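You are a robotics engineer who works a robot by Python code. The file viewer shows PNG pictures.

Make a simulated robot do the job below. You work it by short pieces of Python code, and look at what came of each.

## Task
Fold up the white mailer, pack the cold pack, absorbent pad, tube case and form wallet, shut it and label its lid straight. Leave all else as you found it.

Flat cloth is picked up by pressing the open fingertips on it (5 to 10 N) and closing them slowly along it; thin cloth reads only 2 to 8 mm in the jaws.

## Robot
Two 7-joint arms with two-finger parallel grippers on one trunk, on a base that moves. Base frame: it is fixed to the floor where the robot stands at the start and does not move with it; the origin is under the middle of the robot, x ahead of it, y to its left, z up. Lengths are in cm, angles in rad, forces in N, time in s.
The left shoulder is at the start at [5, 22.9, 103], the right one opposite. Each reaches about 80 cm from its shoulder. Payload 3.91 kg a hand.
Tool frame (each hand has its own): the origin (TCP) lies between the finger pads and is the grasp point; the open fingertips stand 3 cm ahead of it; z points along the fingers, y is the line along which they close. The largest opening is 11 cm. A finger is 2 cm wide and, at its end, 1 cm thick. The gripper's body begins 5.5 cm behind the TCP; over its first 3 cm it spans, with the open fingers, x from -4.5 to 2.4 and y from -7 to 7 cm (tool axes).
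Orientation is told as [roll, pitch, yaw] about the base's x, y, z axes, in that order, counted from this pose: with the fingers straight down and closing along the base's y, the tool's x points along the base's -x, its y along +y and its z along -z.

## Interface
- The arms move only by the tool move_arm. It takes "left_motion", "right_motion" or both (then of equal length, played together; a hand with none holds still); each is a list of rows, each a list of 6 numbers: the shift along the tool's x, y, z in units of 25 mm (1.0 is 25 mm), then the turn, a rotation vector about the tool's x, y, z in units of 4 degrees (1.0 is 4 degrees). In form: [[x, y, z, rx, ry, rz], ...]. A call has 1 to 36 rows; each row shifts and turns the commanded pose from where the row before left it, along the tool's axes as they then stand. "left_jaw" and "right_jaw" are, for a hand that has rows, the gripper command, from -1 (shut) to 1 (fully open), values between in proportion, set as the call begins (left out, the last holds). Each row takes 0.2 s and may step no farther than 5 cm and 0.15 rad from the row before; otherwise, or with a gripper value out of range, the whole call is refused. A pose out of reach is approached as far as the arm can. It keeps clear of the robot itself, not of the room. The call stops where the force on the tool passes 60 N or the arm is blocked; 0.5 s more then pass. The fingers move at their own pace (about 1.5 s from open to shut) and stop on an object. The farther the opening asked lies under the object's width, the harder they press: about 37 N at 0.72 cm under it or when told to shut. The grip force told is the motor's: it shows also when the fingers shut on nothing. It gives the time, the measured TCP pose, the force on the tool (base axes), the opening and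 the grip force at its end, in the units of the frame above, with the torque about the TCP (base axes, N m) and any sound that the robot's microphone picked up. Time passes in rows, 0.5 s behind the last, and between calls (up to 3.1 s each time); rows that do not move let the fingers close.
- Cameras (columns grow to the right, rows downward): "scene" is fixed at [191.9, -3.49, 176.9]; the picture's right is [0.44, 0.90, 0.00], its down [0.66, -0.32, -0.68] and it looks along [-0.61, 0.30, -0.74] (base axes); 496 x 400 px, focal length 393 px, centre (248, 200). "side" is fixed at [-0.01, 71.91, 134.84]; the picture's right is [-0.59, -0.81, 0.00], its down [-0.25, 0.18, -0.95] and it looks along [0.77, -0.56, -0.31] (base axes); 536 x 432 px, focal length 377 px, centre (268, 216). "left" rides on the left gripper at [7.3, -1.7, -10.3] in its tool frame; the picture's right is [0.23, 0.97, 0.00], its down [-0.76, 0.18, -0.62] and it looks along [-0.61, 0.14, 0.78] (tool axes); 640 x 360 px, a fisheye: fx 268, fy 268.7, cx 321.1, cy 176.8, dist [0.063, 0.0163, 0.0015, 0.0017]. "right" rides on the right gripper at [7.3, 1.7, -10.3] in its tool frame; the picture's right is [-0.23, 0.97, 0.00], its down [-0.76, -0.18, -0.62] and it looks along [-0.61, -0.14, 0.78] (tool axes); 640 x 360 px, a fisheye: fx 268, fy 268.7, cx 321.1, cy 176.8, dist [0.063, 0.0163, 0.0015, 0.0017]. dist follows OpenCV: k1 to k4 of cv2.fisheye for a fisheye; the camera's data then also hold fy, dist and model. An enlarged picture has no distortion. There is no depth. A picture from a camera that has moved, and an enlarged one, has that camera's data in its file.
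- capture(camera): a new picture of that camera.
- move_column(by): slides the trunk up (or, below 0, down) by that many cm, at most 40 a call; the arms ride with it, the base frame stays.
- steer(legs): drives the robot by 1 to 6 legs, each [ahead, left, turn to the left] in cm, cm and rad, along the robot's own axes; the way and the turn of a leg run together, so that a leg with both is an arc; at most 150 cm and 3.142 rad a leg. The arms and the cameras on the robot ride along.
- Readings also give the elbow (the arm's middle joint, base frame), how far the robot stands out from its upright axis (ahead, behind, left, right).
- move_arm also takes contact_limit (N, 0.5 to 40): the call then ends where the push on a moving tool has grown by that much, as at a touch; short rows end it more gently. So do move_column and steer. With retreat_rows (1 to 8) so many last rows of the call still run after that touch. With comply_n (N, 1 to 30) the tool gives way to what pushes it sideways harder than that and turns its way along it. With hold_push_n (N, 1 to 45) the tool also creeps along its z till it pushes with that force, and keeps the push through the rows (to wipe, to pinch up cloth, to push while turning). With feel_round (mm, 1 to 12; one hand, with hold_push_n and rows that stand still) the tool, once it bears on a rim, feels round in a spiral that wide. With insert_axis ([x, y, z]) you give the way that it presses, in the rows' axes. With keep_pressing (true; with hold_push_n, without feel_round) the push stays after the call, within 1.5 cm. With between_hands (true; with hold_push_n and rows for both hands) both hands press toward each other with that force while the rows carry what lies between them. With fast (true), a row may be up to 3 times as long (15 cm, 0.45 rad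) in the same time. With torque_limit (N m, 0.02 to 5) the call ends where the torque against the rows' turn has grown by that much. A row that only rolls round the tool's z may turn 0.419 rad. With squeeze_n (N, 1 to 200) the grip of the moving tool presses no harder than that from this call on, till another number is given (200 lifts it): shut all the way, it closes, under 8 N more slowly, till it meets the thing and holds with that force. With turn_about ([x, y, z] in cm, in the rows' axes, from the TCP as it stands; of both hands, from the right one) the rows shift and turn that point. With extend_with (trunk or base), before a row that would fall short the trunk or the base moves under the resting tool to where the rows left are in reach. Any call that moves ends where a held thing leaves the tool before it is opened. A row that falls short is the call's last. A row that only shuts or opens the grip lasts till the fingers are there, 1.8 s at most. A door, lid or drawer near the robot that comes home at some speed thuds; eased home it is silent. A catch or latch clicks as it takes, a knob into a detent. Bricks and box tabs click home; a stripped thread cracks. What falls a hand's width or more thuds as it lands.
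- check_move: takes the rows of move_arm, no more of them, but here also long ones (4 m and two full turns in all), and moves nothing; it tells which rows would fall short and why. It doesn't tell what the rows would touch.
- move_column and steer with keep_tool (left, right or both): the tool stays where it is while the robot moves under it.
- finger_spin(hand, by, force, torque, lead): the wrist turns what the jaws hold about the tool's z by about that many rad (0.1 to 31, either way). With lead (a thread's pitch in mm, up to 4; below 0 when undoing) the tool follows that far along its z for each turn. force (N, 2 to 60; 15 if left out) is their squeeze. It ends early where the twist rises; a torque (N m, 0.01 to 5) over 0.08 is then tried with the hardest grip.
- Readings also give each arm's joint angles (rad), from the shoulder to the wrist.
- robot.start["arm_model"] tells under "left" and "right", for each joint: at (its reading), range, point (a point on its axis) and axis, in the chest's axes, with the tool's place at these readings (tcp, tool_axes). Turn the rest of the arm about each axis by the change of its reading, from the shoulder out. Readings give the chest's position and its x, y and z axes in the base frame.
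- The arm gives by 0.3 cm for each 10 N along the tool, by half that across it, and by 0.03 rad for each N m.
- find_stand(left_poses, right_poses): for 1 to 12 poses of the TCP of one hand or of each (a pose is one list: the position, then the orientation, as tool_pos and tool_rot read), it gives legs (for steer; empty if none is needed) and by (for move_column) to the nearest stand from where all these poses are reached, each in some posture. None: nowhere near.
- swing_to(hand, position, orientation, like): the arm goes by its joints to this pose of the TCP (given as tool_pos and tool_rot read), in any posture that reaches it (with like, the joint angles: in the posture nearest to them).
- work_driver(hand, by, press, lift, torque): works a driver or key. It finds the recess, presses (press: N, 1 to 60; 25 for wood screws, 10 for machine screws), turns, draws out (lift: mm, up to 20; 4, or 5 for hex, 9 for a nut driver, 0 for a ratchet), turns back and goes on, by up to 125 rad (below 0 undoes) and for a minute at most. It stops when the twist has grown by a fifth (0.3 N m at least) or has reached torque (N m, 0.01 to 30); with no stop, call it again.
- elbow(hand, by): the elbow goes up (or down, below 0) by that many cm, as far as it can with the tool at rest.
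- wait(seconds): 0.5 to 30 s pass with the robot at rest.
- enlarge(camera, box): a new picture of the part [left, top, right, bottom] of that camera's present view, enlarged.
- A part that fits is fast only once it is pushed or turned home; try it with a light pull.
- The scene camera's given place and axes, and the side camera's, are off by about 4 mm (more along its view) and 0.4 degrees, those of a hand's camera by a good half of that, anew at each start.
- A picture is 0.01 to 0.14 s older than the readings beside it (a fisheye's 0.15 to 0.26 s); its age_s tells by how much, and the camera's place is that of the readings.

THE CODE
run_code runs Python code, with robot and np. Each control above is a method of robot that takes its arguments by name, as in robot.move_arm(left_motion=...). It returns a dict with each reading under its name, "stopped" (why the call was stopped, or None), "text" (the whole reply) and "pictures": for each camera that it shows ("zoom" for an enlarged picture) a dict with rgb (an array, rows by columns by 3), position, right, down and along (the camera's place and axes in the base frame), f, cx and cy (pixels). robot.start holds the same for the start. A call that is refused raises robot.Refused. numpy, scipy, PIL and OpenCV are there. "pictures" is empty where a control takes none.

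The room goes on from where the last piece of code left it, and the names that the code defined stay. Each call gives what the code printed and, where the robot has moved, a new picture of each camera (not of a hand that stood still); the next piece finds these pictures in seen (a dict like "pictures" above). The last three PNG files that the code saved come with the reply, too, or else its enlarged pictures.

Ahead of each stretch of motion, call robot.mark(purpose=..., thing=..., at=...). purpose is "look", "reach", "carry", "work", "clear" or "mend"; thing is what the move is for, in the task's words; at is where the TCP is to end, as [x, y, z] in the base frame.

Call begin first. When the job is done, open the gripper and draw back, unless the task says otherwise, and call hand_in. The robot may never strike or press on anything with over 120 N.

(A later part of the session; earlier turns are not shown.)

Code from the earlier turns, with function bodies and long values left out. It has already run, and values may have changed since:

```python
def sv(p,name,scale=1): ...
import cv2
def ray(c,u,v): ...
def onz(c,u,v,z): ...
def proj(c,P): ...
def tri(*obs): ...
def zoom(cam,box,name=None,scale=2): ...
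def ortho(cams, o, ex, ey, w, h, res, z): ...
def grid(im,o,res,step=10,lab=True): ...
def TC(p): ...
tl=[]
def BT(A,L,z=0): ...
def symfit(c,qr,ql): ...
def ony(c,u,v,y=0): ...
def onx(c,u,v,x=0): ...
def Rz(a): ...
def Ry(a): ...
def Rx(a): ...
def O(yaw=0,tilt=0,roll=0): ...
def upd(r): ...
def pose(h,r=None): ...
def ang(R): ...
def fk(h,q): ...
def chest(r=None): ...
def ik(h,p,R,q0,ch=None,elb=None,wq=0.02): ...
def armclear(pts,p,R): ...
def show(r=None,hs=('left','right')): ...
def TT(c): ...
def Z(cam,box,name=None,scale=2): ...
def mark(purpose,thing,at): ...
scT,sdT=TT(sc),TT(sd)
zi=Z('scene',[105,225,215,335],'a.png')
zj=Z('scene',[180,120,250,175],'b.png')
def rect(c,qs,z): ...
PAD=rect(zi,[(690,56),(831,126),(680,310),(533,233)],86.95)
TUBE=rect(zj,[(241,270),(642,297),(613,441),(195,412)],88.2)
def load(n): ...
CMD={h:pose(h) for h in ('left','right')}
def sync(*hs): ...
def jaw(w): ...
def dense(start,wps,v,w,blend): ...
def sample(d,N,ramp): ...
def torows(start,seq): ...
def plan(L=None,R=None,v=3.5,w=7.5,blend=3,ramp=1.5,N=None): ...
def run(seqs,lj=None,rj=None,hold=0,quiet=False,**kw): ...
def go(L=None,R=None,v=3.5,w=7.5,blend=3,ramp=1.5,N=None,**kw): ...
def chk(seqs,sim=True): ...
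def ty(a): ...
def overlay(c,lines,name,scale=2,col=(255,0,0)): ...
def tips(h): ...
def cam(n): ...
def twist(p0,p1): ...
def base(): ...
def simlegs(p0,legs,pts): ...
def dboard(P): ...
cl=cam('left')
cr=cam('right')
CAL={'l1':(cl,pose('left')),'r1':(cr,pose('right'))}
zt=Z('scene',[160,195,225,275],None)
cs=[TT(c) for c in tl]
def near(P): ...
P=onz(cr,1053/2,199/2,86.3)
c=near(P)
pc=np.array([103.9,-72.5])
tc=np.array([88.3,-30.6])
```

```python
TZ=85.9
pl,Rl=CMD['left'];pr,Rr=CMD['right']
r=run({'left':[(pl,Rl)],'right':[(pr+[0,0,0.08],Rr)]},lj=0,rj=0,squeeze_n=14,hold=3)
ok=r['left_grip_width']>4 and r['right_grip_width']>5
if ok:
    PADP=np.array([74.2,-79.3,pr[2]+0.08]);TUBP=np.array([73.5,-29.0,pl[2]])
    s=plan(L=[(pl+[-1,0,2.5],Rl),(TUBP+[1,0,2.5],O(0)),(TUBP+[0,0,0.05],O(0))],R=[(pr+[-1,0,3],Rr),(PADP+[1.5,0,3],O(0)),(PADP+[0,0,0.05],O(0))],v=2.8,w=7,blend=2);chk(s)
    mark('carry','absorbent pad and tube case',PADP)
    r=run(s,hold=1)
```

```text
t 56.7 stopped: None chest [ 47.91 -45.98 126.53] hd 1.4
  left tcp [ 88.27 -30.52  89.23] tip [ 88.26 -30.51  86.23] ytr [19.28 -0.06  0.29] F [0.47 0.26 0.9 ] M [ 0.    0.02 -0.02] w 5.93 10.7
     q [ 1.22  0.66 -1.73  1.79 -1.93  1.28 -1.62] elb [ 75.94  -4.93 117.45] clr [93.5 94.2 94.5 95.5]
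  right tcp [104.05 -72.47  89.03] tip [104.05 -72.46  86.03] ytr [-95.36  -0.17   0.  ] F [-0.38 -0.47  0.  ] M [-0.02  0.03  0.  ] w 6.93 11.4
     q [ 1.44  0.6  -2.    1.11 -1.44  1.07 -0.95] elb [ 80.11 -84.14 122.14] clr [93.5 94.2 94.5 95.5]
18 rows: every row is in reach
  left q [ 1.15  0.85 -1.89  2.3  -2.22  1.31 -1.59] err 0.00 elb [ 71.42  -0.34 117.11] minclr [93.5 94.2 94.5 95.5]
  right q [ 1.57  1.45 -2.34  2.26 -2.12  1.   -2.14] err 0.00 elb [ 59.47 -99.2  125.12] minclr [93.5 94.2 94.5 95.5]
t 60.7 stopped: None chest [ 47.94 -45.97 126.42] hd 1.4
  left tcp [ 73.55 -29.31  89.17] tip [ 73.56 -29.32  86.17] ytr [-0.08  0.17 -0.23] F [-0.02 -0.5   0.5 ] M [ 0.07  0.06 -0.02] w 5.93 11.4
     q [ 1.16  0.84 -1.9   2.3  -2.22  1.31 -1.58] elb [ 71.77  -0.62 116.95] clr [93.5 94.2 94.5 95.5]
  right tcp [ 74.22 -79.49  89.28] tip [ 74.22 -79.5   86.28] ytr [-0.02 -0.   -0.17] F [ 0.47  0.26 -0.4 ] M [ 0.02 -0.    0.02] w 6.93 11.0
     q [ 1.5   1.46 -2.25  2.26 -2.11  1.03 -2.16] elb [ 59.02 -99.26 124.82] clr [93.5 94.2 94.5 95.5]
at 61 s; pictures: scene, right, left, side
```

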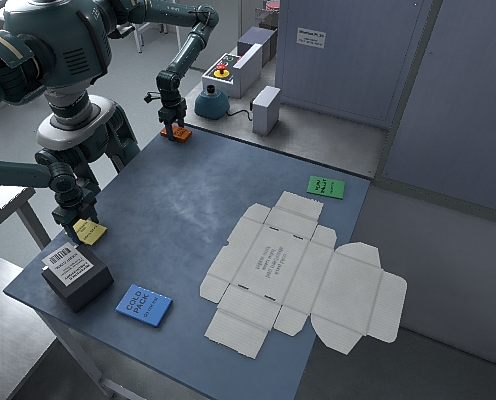

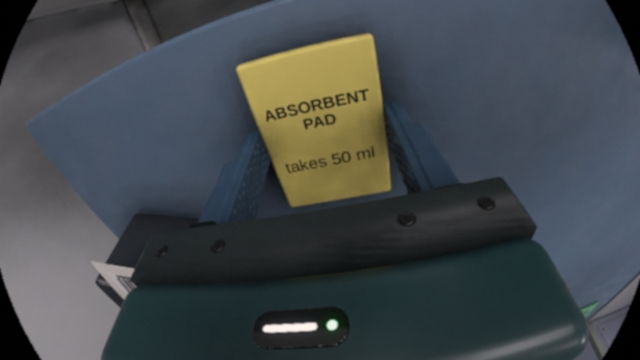

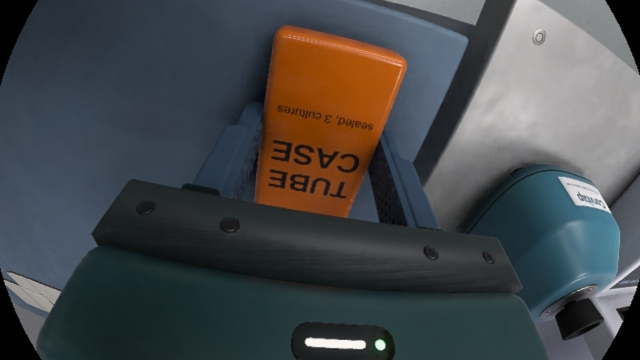

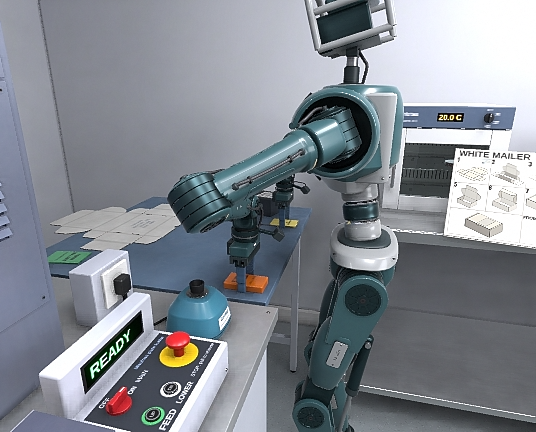

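```python
pl,Rl=CMD['left'];pr,Rr=CMD['right']
mark('clear','absorbent pad and tube case',pr+[0,0,6])
r=run({'left':[(pl,Rl)]*3,'right':[(pr+[0,0,-0.2],Rr)]*3},lj=7.8,rj=8.4,quiet=True)
RD=O(0,32)
def tcp_for(c,R,off): return np.array(c,float)-R@np.array(off,float)
c=np.array([116.4,-65.8,TZ+0.3])
PD=tcp_for(c,RD,[1,0,3])
s=plan(L=[(pl+[0,0,6],Rl),(np.array([84,-30,101]),O(0,5))],R=[(pr+[0,0,5],Rr),(PD+[-8,-1,5],O(0,26)),(PD+[0,0,0.7],RD)],v=3.5,blend=3);chk(s)
mark('reach','white mailer',PD)
r=run(s,rj=11)
```

```text
16 rows: every row is in reach
  left q [ 1.45  0.81 -1.67  2.19 -1.84  1.45 -1.77] err 0.00 elb [ 74.36  -1.23 123.41] minclr [93.5 94.2 94.5 95.5]
  right q [ 1.36  0.42 -1.92  0.96 -1.96  0.68 -2.25] err 0.00 elb [ 82.06 -78.82 119.53] minclr [93.5 94.2 94.5 95.5]
t 65.1 stopped: None chest [ 47.92 -45.97 126.43] hd 1.4
  left tcp [ 83.87 -30.04 100.99] tip [ 84.13 -30.05  98.  ] ytr [ 0.38  4.98 -0.17] F [-0.18  1.05  0.2 ] M [-0.01 -0.02  0.02] w 7.84 0.0
     q [ 1.43  0.81 -1.65  2.19 -1.84  1.46 -1.76] elb [ 74.27  -1.21 123.06] clr [93.5 94.2 94.5 95.5]
  right tcp [115.55 -65.56  90.1 ] tip [117.14 -65.55  87.56] ytr [ 0.09 31.97  0.11] F [0.92 0.02 0.8 ] M [ 0.02 -0.02  0.01] w 10.99 0.0
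     q [ 1.32  0.43 -1.83  0.96 -2.02  0.71 -2.28] elb [ 81.72 -79.14 118.68] clr [93.5 94.2 94.5 95.5]
at 65 s; pictures: scene, right, left, side
```

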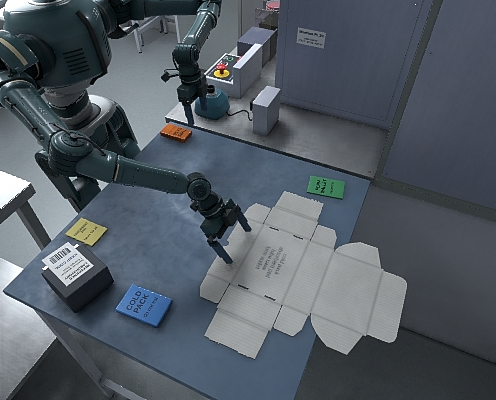

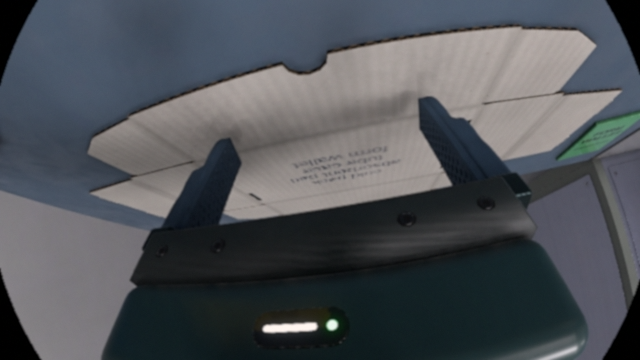

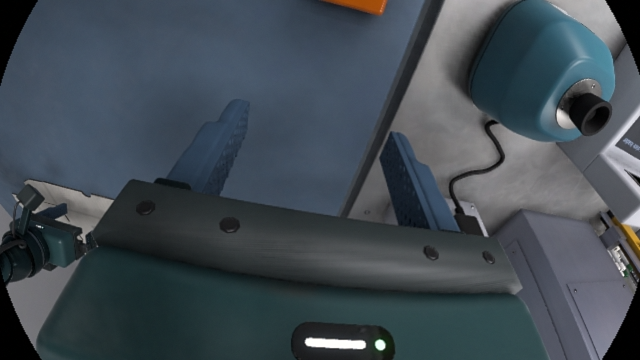

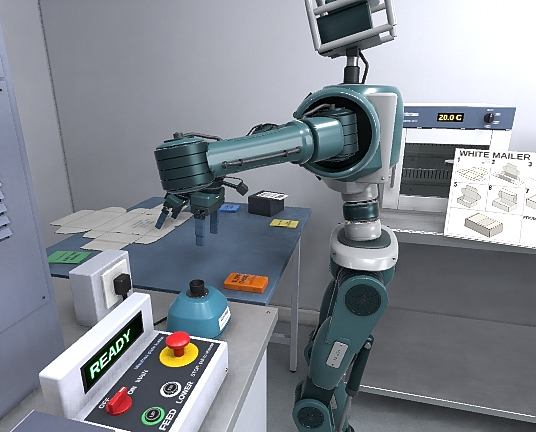

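```python
mark('work','white mailer',PD+[-7,0.8,0])
r=go(R=[(PD+[0,0,-0.5],RD)],v=0.2,ramp=0,contact_limit=5)
p,R=pose('right');sync('right')
ax=[float(x) for x in R.T@np.array([0,0,-1.])]
try:
    r=go(R=[(p+[-7,0.8,0],RD)],v=1.0,hold_push_n=8,insert_axis=ax)
except robot.Refused as e: print('refused',e)
```

```text
t 67.1 stopped: stopped in row 7 (right hand): the force on the tool changed by as much as was asked; the commanded pose now lies on the row's line, as far along as the tool got chest [ 47.9  -45.95 126.42] hd 1.4
  right tcp [115.67 -65.76  89.34] tip [117.27 -65.76  86.8 ] ytr [ 0.2  32.09 -0.06] F [0.52 0.48 2.8 ] M [ 0.   -0.01  0.01] w 10.99 0.1
     q [ 1.3   0.41 -1.83  0.93 -2.01  0.7  -2.29] elb [ 81.71 -78.71 118.2 ] clr [93.5 94.2 94.5 95.5]
t 69.4 stopped: None chest [ 47.82 -45.84 126.38] hd 1.4
  right tcp [109.02 -64.95  89.33] tip [110.64 -64.94  86.8 ] ytr [ 0.26 32.66  0.06] F [3.24 0.33 8.5 ] M [-0.03 -0.15 -0.02] w 10.99 0.1
     q [ 1.32  0.59 -1.87  1.35 -2.3   0.8  -1.93] elb [ 79.63 -83.56 119.12] clr [93.5 94.2 94.5 95.5]
at 69 s; pictures: scene, right, side
```

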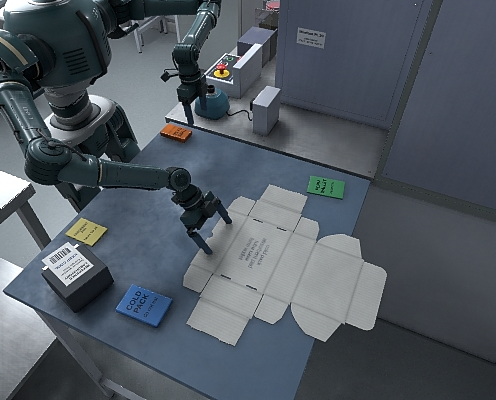

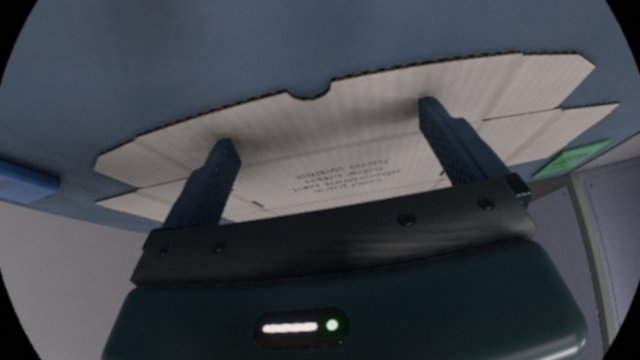

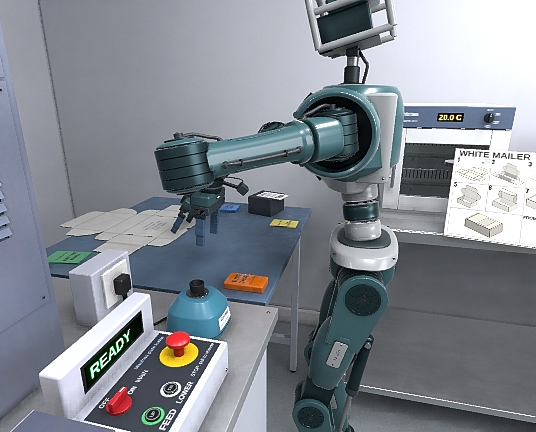

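```python
def H4(R=np.eye(3),t=(0,0,0)):
    M=np.eye(4);M[:3,:3]=R;M[:3,3]=t;return M
BOX=dict(x=120.3,y=-65.0,yaw=0.,F=0,B=0,Lid=0,T=0,DL=0,DR=0,FL=0,FR=0,BL=0,BR=0,SL=0,SR=0,RL=0,RR=0,IL=0,IR=0)
ZH=0.15
def frames(b):
    # each panel frame: x outward from its hinge, y along the hinge, z = inside face normal
    W=H4(Rz(b['yaw']),(b['x'],b['y'],TZ+ZH))@H4(Ry(b.get('pitch',0))@Rx(b.get('roll',0)))
    ch=lambda P,t,yaw,a:P@H4(Rz(yaw),t)@H4(Ry(-a))
    f={'floor':W}
    f['F']=ch(W,(-7.15,0,0),180,b['F']);f['B']=ch(W,(7.15,0,0),0,b['B'])
    f['FL']=ch(f['F'],(0,-10.95,0),-90,b['FL']);f['FR']=ch(f['F'],(0,10.95,0),90,b['FR'])
    f['BL']=ch(f['B'],(0,10.95,0),90,b['BL']);f['BR']=ch(f['B'],(0,-10.95,0),-90,b['BR'])
    f['Lid']=ch(f['B'],(7.3,0,0),0,b['Lid']);f['T']=ch(f['Lid'],(13.9,0,0),0,b['T'])
    f['DL']=ch(f['Lid'],(0,10.2,0),90,b['DL']);f['DR']=ch(f['Lid'],(0,-10.2,0),-90,b['DR'])
    for k,sg in (('L',1),('R',-1)):
        f['S'+k]=ch(W,(0,sg*11.3,0),sg*90,b['S'+k]);f['R'+k]=ch(f['S'+k],(7.3,0,0),0,b['R'+k]);f['I'+k]=ch(f['R'+k],(0.66,0,0),0,b['I'+k])
    return f
ear=[(0,.2),(6.3,.2),(6.7,.6),(6.7,5.4),(4.2,6.8),(0,7.0)]
dust=[(0,.25),(1.7,.8),(3.7,2.2),(5,3.8),(6.4,6.1),(6.4,11.0),(0,13.1)]
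mir=lambda q:[(a,-b) for a,b in q]
rc=lambda l,w:[(0,-w),(l,-w),(l,w),(0,w)]
inner=[(0,-6.85),(7.0,-6.55),(7.0,-5.2),(7.3,-5.1),(7.3,-2.5),(7.0,-2.4),(7.0,2.4),(7.3,2.5),(7.3,5.1),(7.0,5.2),(7.0,6.55),(0,6.85)]
POLY=dict(floor=[(-7.15,-11.3),(7.15,-11.3),(7.15,11.3),(-7.15,11.3)],F=[(0,-10.95),(7.15,-10.95),(7.15,-1.05),(6.1,0),(7.15,1.05),(7.15,10.95),(0,10.95)],B=rc(7.3,10.95),FL=ear,FR=mir(ear),BL=mir(ear),BR=ear,Lid=rc(13.9,10.2),
  T=[(0,-9.7),(4.6,-9.7),(6,-9.1),(6.6,-7.7),(6.6,7.7),(6,9.1),(4.6,9.7),(0,9.7)],DL=mir(dust),DR=dust,SL=rc(7.3,7.3),SR=rc(7.3,7.3),RL=rc(.66,6.85),RR=rc(.66,6.85),IL=inner,IR=inner)
def pt(k,x,y,z=0,b=None): return (frames(b or BOX)[k]@np.array([x,y,z,1.]))[:3]
def boxlines(b=None,keys=None,z=0.15):
    f=frames(b or BOX);return [[(f[k]@np.array([x,y,z,1.]))[:3] for x,y in POLY[k]+POLY[k][:1]] for k in (keys or POLY)]
def bx_(x,y,z=0): 
    return np.array([BOX['x'],BOX['y'],TZ])+Rz(BOX['yaw'])@np.array([x,y,z],float)
def zat(camn,P,half,name=None,scale=2):
    c={'scene':scT,'side':sdT}.get(camn) or cam(camn);q=proj(c,P)[0];H,W=c['rgb'].shape[:2];hw=half;hh=half*H/W
    x0=int(np.clip(q[0]-hw,0,W-2*hw));y0=int(np.clip(q[1]-hh,0,H-2*hh))
    return Z(camn,[x0,y0,int(x0+2*hw),int(y0+2*hh)],name,scale)
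def top(A0,A1,L0,L1,name,res=14,z=None,lines=None):
    z=z or TZ+0.3;q=proj(scT,[[a,l,z] for a in (A0,A1) for l in (L0,L1)]);lo=q.min(0);hi=q.max(0);cs=[]
    for x in np.arange(lo[0],hi[0],100):
        for y in np.arange(lo[1],hi[1],80):
            x0=int(np.clip(x-4,0,496-110));y0=int(np.clip(y-4,0,400-89));cs.append(Z('scene',[x0,y0,x0+110,y0+89],None,1))
    im=ortho(cs,(A0,L0),(0,-1),(1,0),L0-L1,A1-A0,res,z);im=grid(im,(-L0,A0),res,5);H=im.shape[0]
    for ln in (boxlines() if lines is None else lines):
        P=np.array(ln);o=scT['position'];P=o+(P-o)*((z-o[2])/(P[:,2]-o[2]))[:,None]
        cv2.polylines(im,[np.round(np.c_[(L0-P[:,1])*res,H-1-(P[:,0]-A0)*res]*16).astype(np.int32)],False,(255,0,0),1,cv2.LINE_AA,4)
    sv(im,name)
top(92,158,-22,-102,'a.png')
```

```text
at 69 s; pictures: a.png
```

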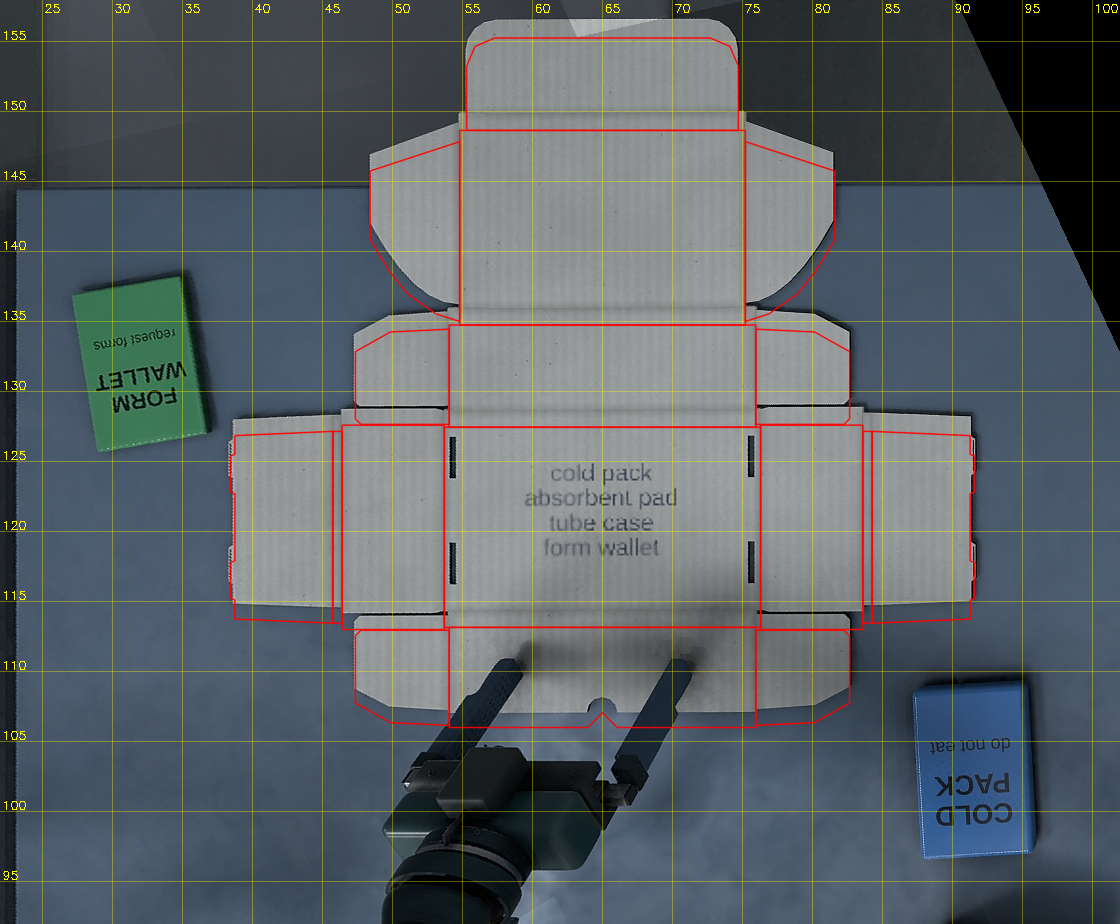

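```python
p,R=pose('right');sync('right')
mark('work','white mailer',p+[-9,8.5,0])
r=go(R=[(p+[-3.6,0.3,0],RD),(p+[-4.9,7.0,0],RD),(p+[-9,8.7,0],RD)],v=1.0,blend=1.2,hold_push_n=8,insert_axis=ax)
BOX.update(x=112.5,y=-56.3)
top(85,152,-22,-102,'a.png')
```

```text
t 73.0 stopped: None chest [ 47.84 -45.84 126.38] hd 1.4
  right tcp [ 99.84 -56.02  89.32] tip [101.42 -56.04  86.77] ytr [ 0.26 31.74 -0.52] F [ 2.15 -0.2   6.6 ] M [-0.3  -0.09  0.13] w 10.99 0.1
     q [ 1.27  0.52 -1.86  1.67 -2.51  1.09 -1.59] elb [ 80.23 -81.6  117.6 ] clr [93.5 94.2 94.5 95.5]
at 73 s; pictures: scene, right, side, a.png
```

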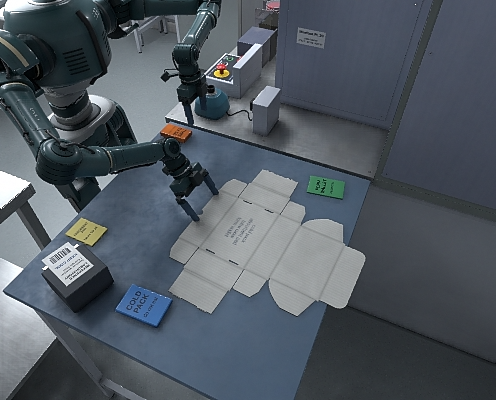

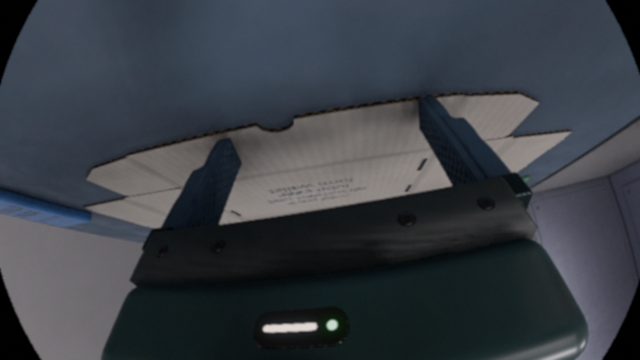

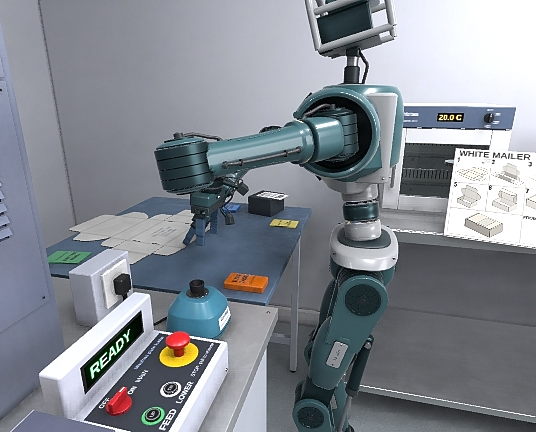

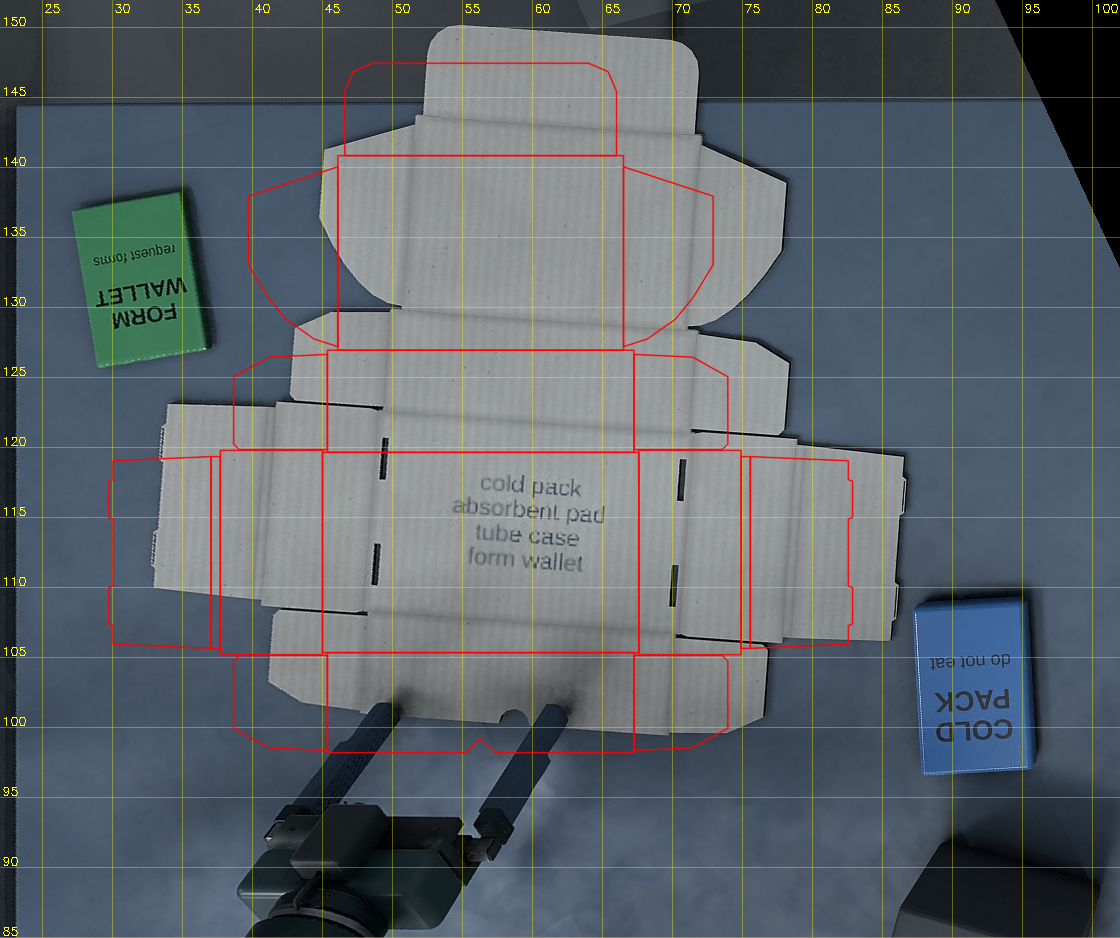

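```python
BOX.update(x=114.6,y=-59.55,yaw=-4.2)
p,R=pose('right');sync('right')
RD=O(-4.2,15,0.2);PD=tcp_for(bx_(-3,0,0.3),RD,[1,0,3])
mark('reach','white mailer',PD)
s=plan(R=[(p+[1,0,1.8],R),(PD+[-1,0,1.8],RD),(PD+[0,0,0.5],RD)],v=2.2,blend=1.2);chk(s)
r=run(s,quiet=True)
r=go(R=[(PD+[0,0,-0.6],RD)],v=0.2,ramp=0,contact_limit=7)
p,R=pose('right');sync('right')
ax=[float(x) for x in R.T@np.array([0,0,-1.])]
mark('work','white mailer',p+[-20,4,0])
r=go(R=[(p+[-6,2.5,0],O(-2,15,0.2)),(p+[-20,4.2,0],O(0.5,15,0.2))],v=1.6,hold_push_n=11,insert_axis=ax)
BOX.update(x=95,y=-55.5,yaw=0)
top(70,140,-22,-102,'a.png')
```

```text
8 rows: every row is in reach
  right q [ 1.29  0.27 -1.68  0.84 -1.85  1.06 -2.36] err 0.00 elb [ 82.72 -74.2  117.73] minclr [93.5 94.2 94.5 95.5]
t 76.4 stopped: stopped in row 4 (right hand): the force on the tool changed by as much as was asked; the commanded pose now lies on the row's line, as far along as the tool got chest [ 47.84 -45.83 126.37] hd 1.4
  right tcp [111.65 -59.49  89.49] tip [112.41 -59.55  86.59] ytr [-4.38 14.73 -0.06] F [-0.52  0.94  2.9 ] M [-0.03  0.03  0.03] w 10.99 0.1
     q [ 1.29  0.26 -1.72  0.84 -1.82  1.04 -2.36] elb [ 82.77 -74.05 117.81] clr [93.5 94.2 94.5 95.5]
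t 79.8 stopped: None chest [ 47.83 -45.84 126.38] hd 1.4
  right tcp [ 91.81 -55.28  89.39] tip [ 92.6  -55.26  86.5 ] ytr [ 0.66 15.36  0.17] F [ 3.44 -1.64  8.9 ] M [-0.34 -0.08  0.16] w 10.99 0.0
     q [ 1.3   0.55 -1.86  1.82 -2.2   1.19 -1.66] elb [ 80.06 -82.46 118.48] clr [93.5 94.2 94.5 95.5]
at 80 s; pictures: scene, right, side, a.png
```

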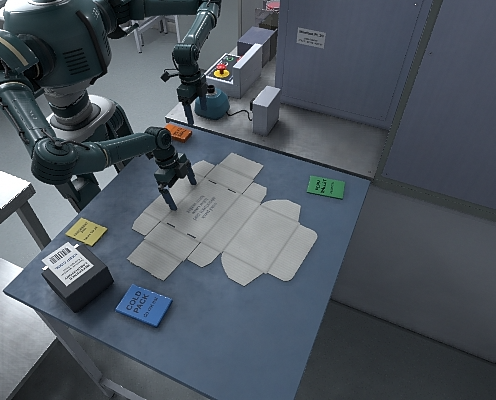

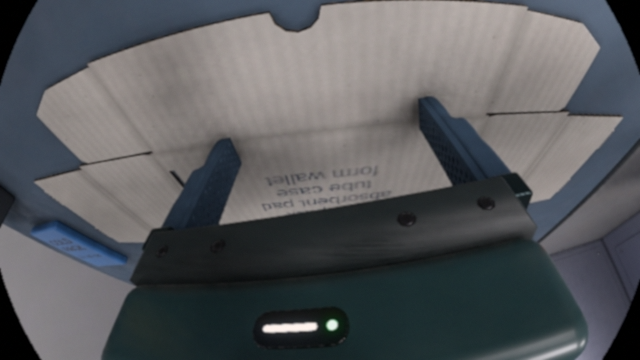

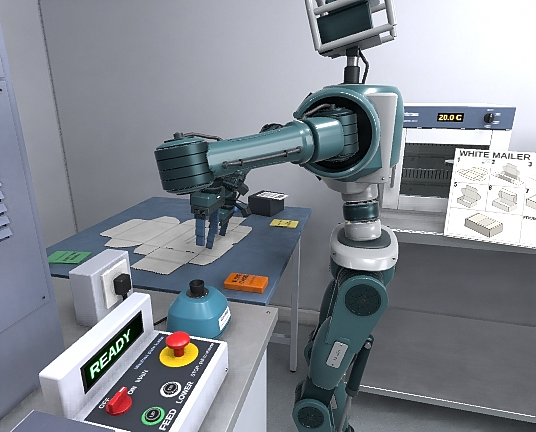

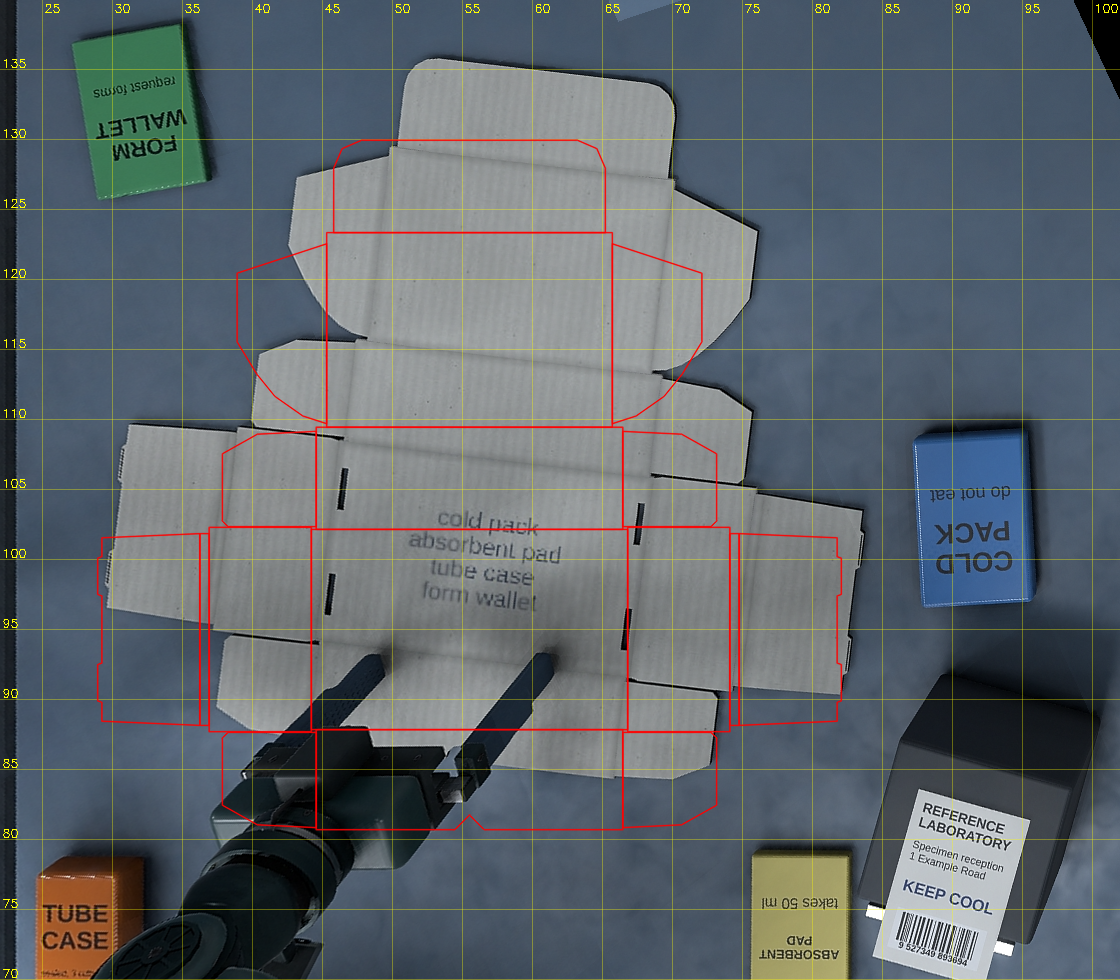

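```python
BOX.update(x=100.05,y=-56.6,yaw=-6.9)
def OB(yaw=0,tilt=0,roll=0): return O(BOX['yaw']+yaw,tilt,roll)
p,R=pose('right');sync('right')
RH=OB();PH=tcp_for(bx_(1.0,-4,0.3),RH,[0,0,3])
RLf=OB(0,0.5);PL=tcp_for(bx_(-15.1,7,0.0),RLf,[-1,0,3])
s=plan(L=[(PL+[-0.5,2,5],RLf),(PL+[0,0,0.6],RLf)],R=[(p+[0.7,0,1.6],R),(PH+[-0.5,0,1.6],RH),(PH+[0,0,0.4],RH)],v=2.6,blend=1.5)
chk(s)
print(PL,PH)
# distance between the two hands along the way
def handpts(p,R,w,h):
    sg=1 if h=='right' else -1;w=w/2;P=[]
    for s_ in (1,-1):
        for z in (3,0,-3,-5.5): P+= [(x,s_*(w+y),z) for x in (-1,1) for y in (0,1.0 if z>0 else 1.4)]
    yb=max(5.6,w+1.5)
    P+=[(x,y,z) for x in (-2.5,0,2.4) for y in np.linspace(-yb,yb,7) for z in (-5.5,-8.3,-11)]
    P+=[(-4.5,y,z) for y in (-1.8,0,1.8) for z in (-5.8,-8,-10.5)]
    P+=[(3.7*np.cos(a),3.7*np.sin(a),z) for a in np.arange(8)*np.pi/4 for z in (-12,-14.5,-17,-19.5,-22)]
    cr_=np.array([-0.23*sg,0.97,0]);cd=np.array([-0.76,-0.18*sg,-0.62]);ca=np.array([-0.61,-0.14*sg,0.78])
    P+=[np.array([7.3,1.7*sg,-10.3])+a*cr_+b*cd+c*ca for a in (-1.8,0,1.8) for b in (-1.8,1.8) for c in (0.3,-3)]
    return np.array(P,float)@R.T+p
from scipy.spatial.distance import cdist
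def handgap(s,wl,wr):
    n=len(next(iter(s.values())))
    return np.array([cdist(handpts(*(s['left'][i] if 'left' in s else CMD['left']),wl,'left'),handpts(*(s['right'][i] if 'right' in s else CMD['right']),wr,'right')).min() for i in range(n)])
print(handgap(s,4,11))
```

```text
10 rows: every row is in reach
  left q [ 1.22  0.17 -1.76  1.64 -1.95  1.36 -1.75] err 0.00 elb [ 81.05 -18.68 115.47] minclr [93.5 94.2 94.5 95.5]
  right q [ 1.31  0.5  -1.73  1.3  -1.72  1.23 -2.15] err 0.00 elb [ 80.86 -80.99 118.78] minclr [93.5 94.2 94.5 95.5]
[ 84.88 -47.71  88.89] [100.56 -60.69  89.2 ]
[13.67 10.94  9.29  8.35  7.58  5.65  4.44  4.58  4.86  4.83]
at 80 s; pictures: scene, side
```

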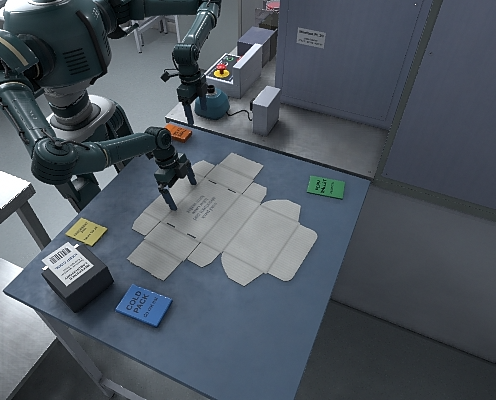

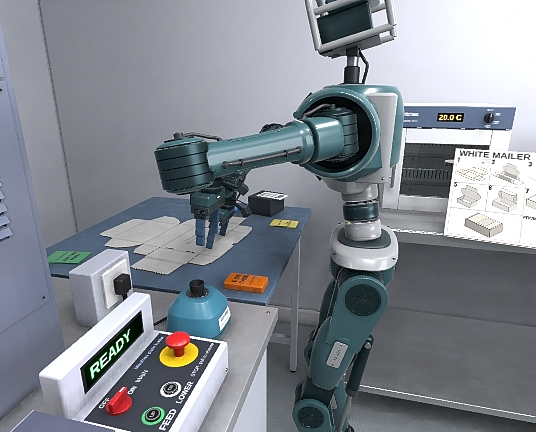

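```python
YL=8.0
PL=tcp_for(bx_(-15.1,YL,0.0),RLf,[-1,0,3])
s=plan(L=[(PL+[-0.5,2,5],RLf),(PL+[0,0,0.6],RLf)],R=[(p+[0.7,0,1.6],R),(PH+[-0.5,0,1.6],RH),(PH+[0,0,0.4],RH)],v=2.6,blend=1.5)
mark('reach','white mailer front wall',PL)
r=run(s,lj=0.3,quiet=True)
mark('work','white mailer floor, held down',PH)
r=go(R=[(PH+[0,0,-0.05],RH)],v=0.25,ramp=0,hold=3,hold_push_n=18,keep_pressing=True)
mark('reach','white mailer front wall',PL)
r=go(L=[(PL+[0,0,-0.4],RLf)],v=0.15,ramp=0,contact_limit=2.5,quiet=True);show()
```

```text
t 84.2 stopped: None chest [ 47.65 -45.92 126.4 ] hd 1.4
  right tcp [100.39 -60.57  89.29] tip [100.36 -60.56  86.29] ytr [-7.53 -0.57  0.11] F [-4.93 -1.79 18.2 ] M [-0.48  0.03 -0.11] w 10.99 0.2
     q [ 1.31  0.49 -1.74  1.28 -1.71  1.23 -2.15] elb [ 80.79 -80.77 118.74] clr [93.5 94.2 94.5 95.5]
t 86.3 stopped: stopped in row 7 (left hand): the force on the tool changed by as much as was asked; the commanded pose now lies on the row's line, as far along as the tool got chest [ 47.64 -45.92 126.4 ] hd 1.4
  left tcp [ 85.05 -46.69  89.04] tip [ 85.09 -46.7   86.04] ytr [-6.5   0.74 -0.17] F [-0.9   1.12  0.3 ] M [0.01 0.   0.  ] w 0.37 0.8
     q [ 1.21  0.21 -1.76  1.65 -1.96  1.34 -1.76] elb [ 80.61 -17.77 115.28] clr [93.5 94.2 94.5 95.5]
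  right tcp [100.4  -60.58  89.29] tip [100.37 -60.57  86.29] ytr [-7.53 -0.57  0.11] F [-4.72 -1.84 17.5 ] M [-0.41  0.07 -0.12] w 10.99 0.1
     q [ 1.31  0.49 -1.74  1.28 -1.71  1.23 -2.15] elb [ 80.78 -80.77 118.74] clr [93.5 94.2 94.5 95.5]
at 86 s; pictures: scene, right, left, side
```

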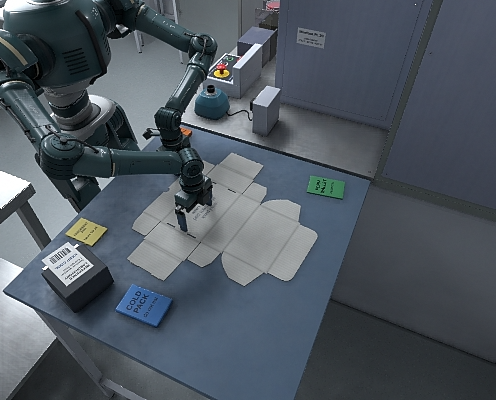

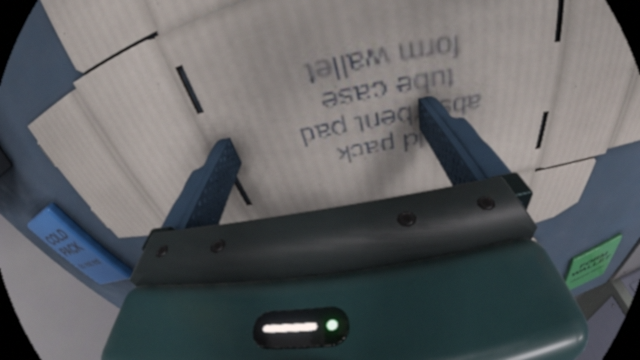

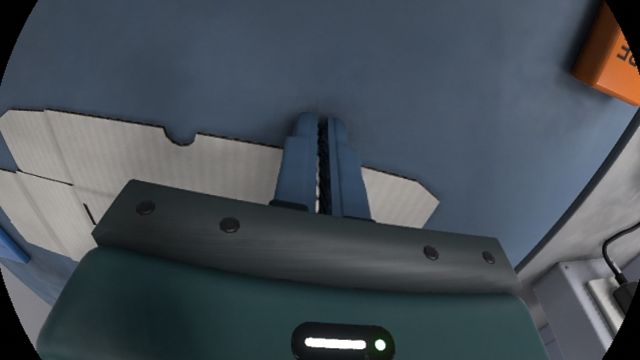

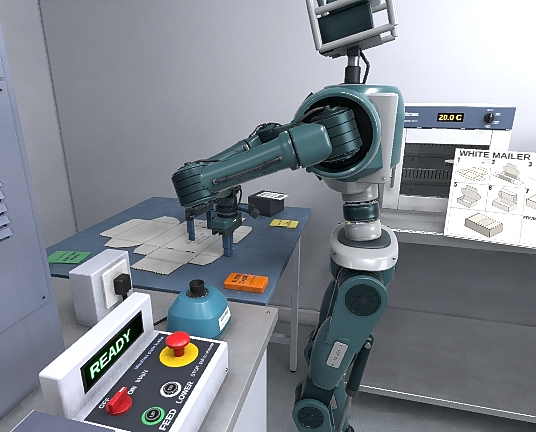

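```python
TZ=85.98
cl=cam('left');cr=cam('right');CAL['l2']=(cl,pose('left'));CAL['r2']=(cr,pose('right'))
overlay(cl,boxlines()+tips('left'),'a.png');overlay(cr,boxlines()+tips('right'),'b.png')
p,R=pose('left');sync('left')
ex=Rz(BOX['yaw'])[:,0]
mark('work','white mailer front wall',p+ex*1)
r=go(L=[(p+ex*1.5+[0,0,-0.06],RLf)],v=0.15,ramp=0,contact_limit=4,hold=2,quiet=True);show()
def tobox(P): return Rz(-BOX['yaw'])@(np.array(P)-[BOX['x'],BOX['y'],TZ])
p,R=pose('left');print(tobox(p+R@[-1,0,3]))
```

```text
t 87.5 stopped: stopped in row 3 (left hand): the force on the tool changed by as much as was asked; the commanded pose now lies on the row's line, as far along as the tool got chest [ 47.65 -45.92 126.4 ] hd 1.4
  left tcp [ 85.11 -46.68  89.05] tip [ 85.15 -46.7   86.05] ytr [-6.5   0.74 -0.23] F [ 0.46 -1.02  1.1 ] M [-0.01 -0.03  0.02] w 0.36 0.1
     q [ 1.21  0.21 -1.76  1.65 -1.96  1.34 -1.76] elb [ 80.63 -17.77 115.28] clr [93.5 94.2 94.5 95.5]
  right tcp [100.4  -60.58  89.29] tip [100.37 -60.57  86.29] ytr [-7.53 -0.57  0.11] F [-4.63 -1.26 18.2 ] M [-0.45  0.1  -0.11] w 10.99 0.0
     q [ 1.31  0.49 -1.74  1.28 -1.71  1.23 -2.15] elb [ 80.79 -80.77 118.73] clr [93.5 94.2 94.5 95.5]
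[-14.98   8.05   0.08]
at 88 s; pictures: scene, side, a.png, b.png
```

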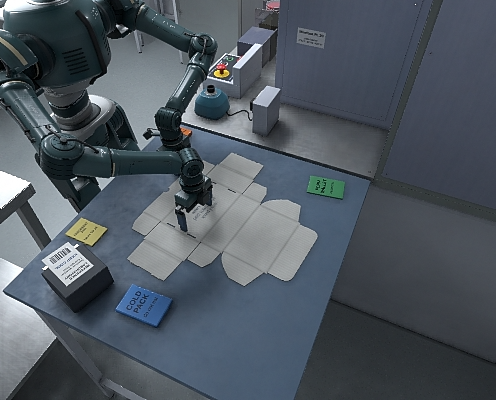

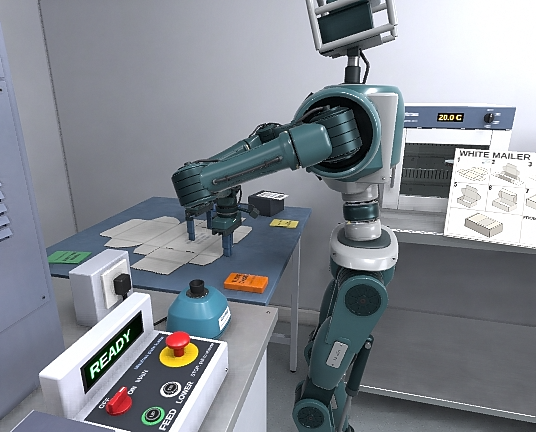

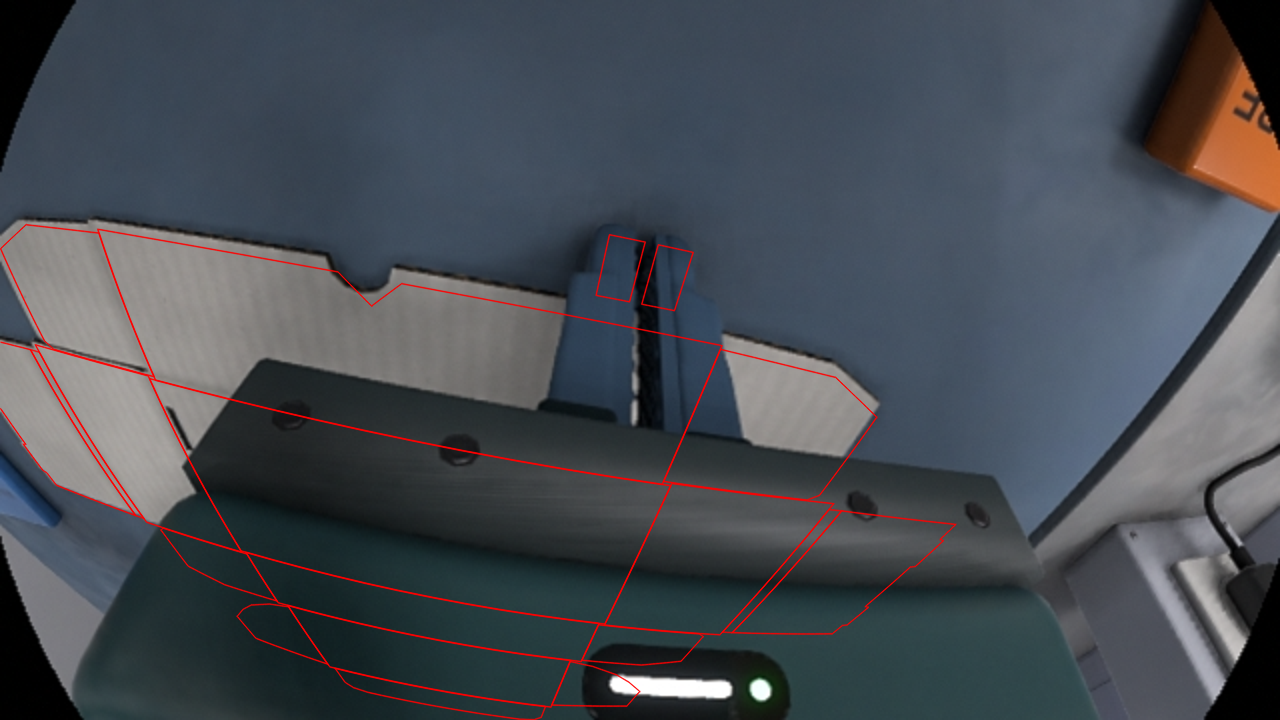

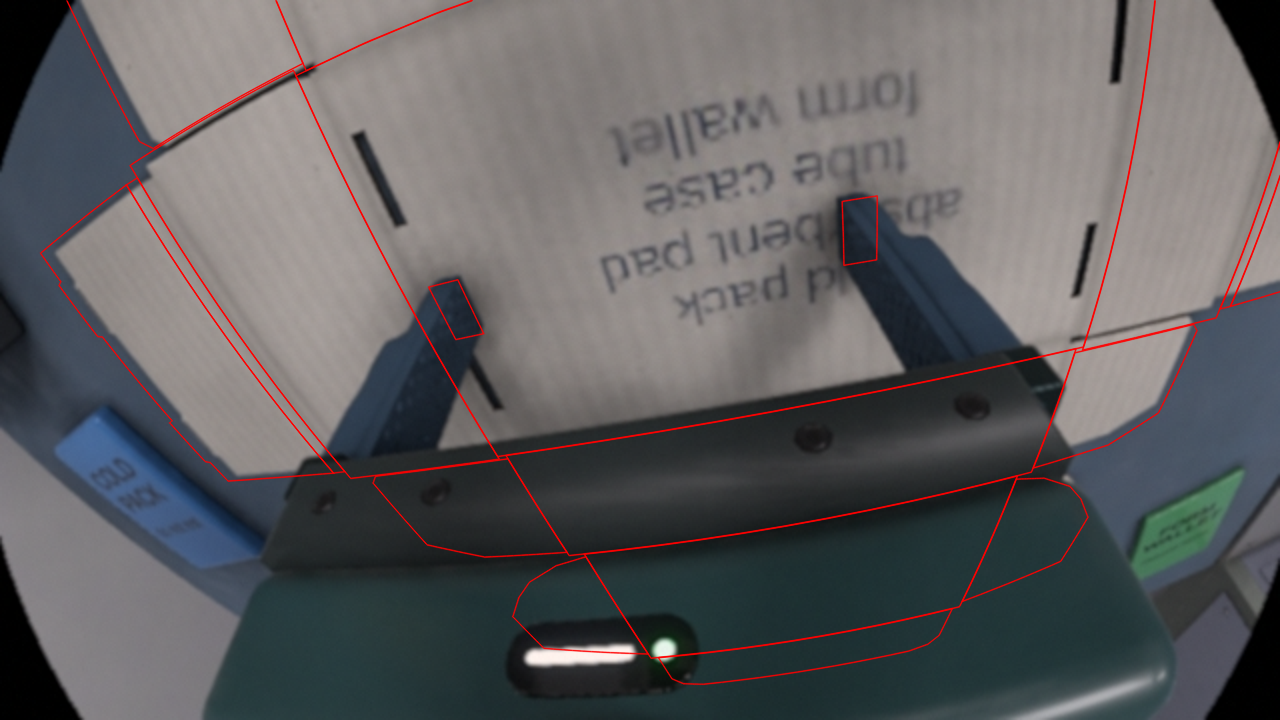

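```python
z1=zat('scene',bx_(-6,0,1),42);overlay(z1,boxlines()+tips('left')+tips('right'),'a.png',1)
z2=zat('side',bx_(-8,4,1),45);overlay(z2,boxlines()+tips('left')+tips('right'),'b.png',1)
CAL['sc2']=z1;CAL['sd2']=z2;CAL['tips2']=(tips('left'),tips('right'))
```

```text
at 88 s; pictures: a.png, b.png
```

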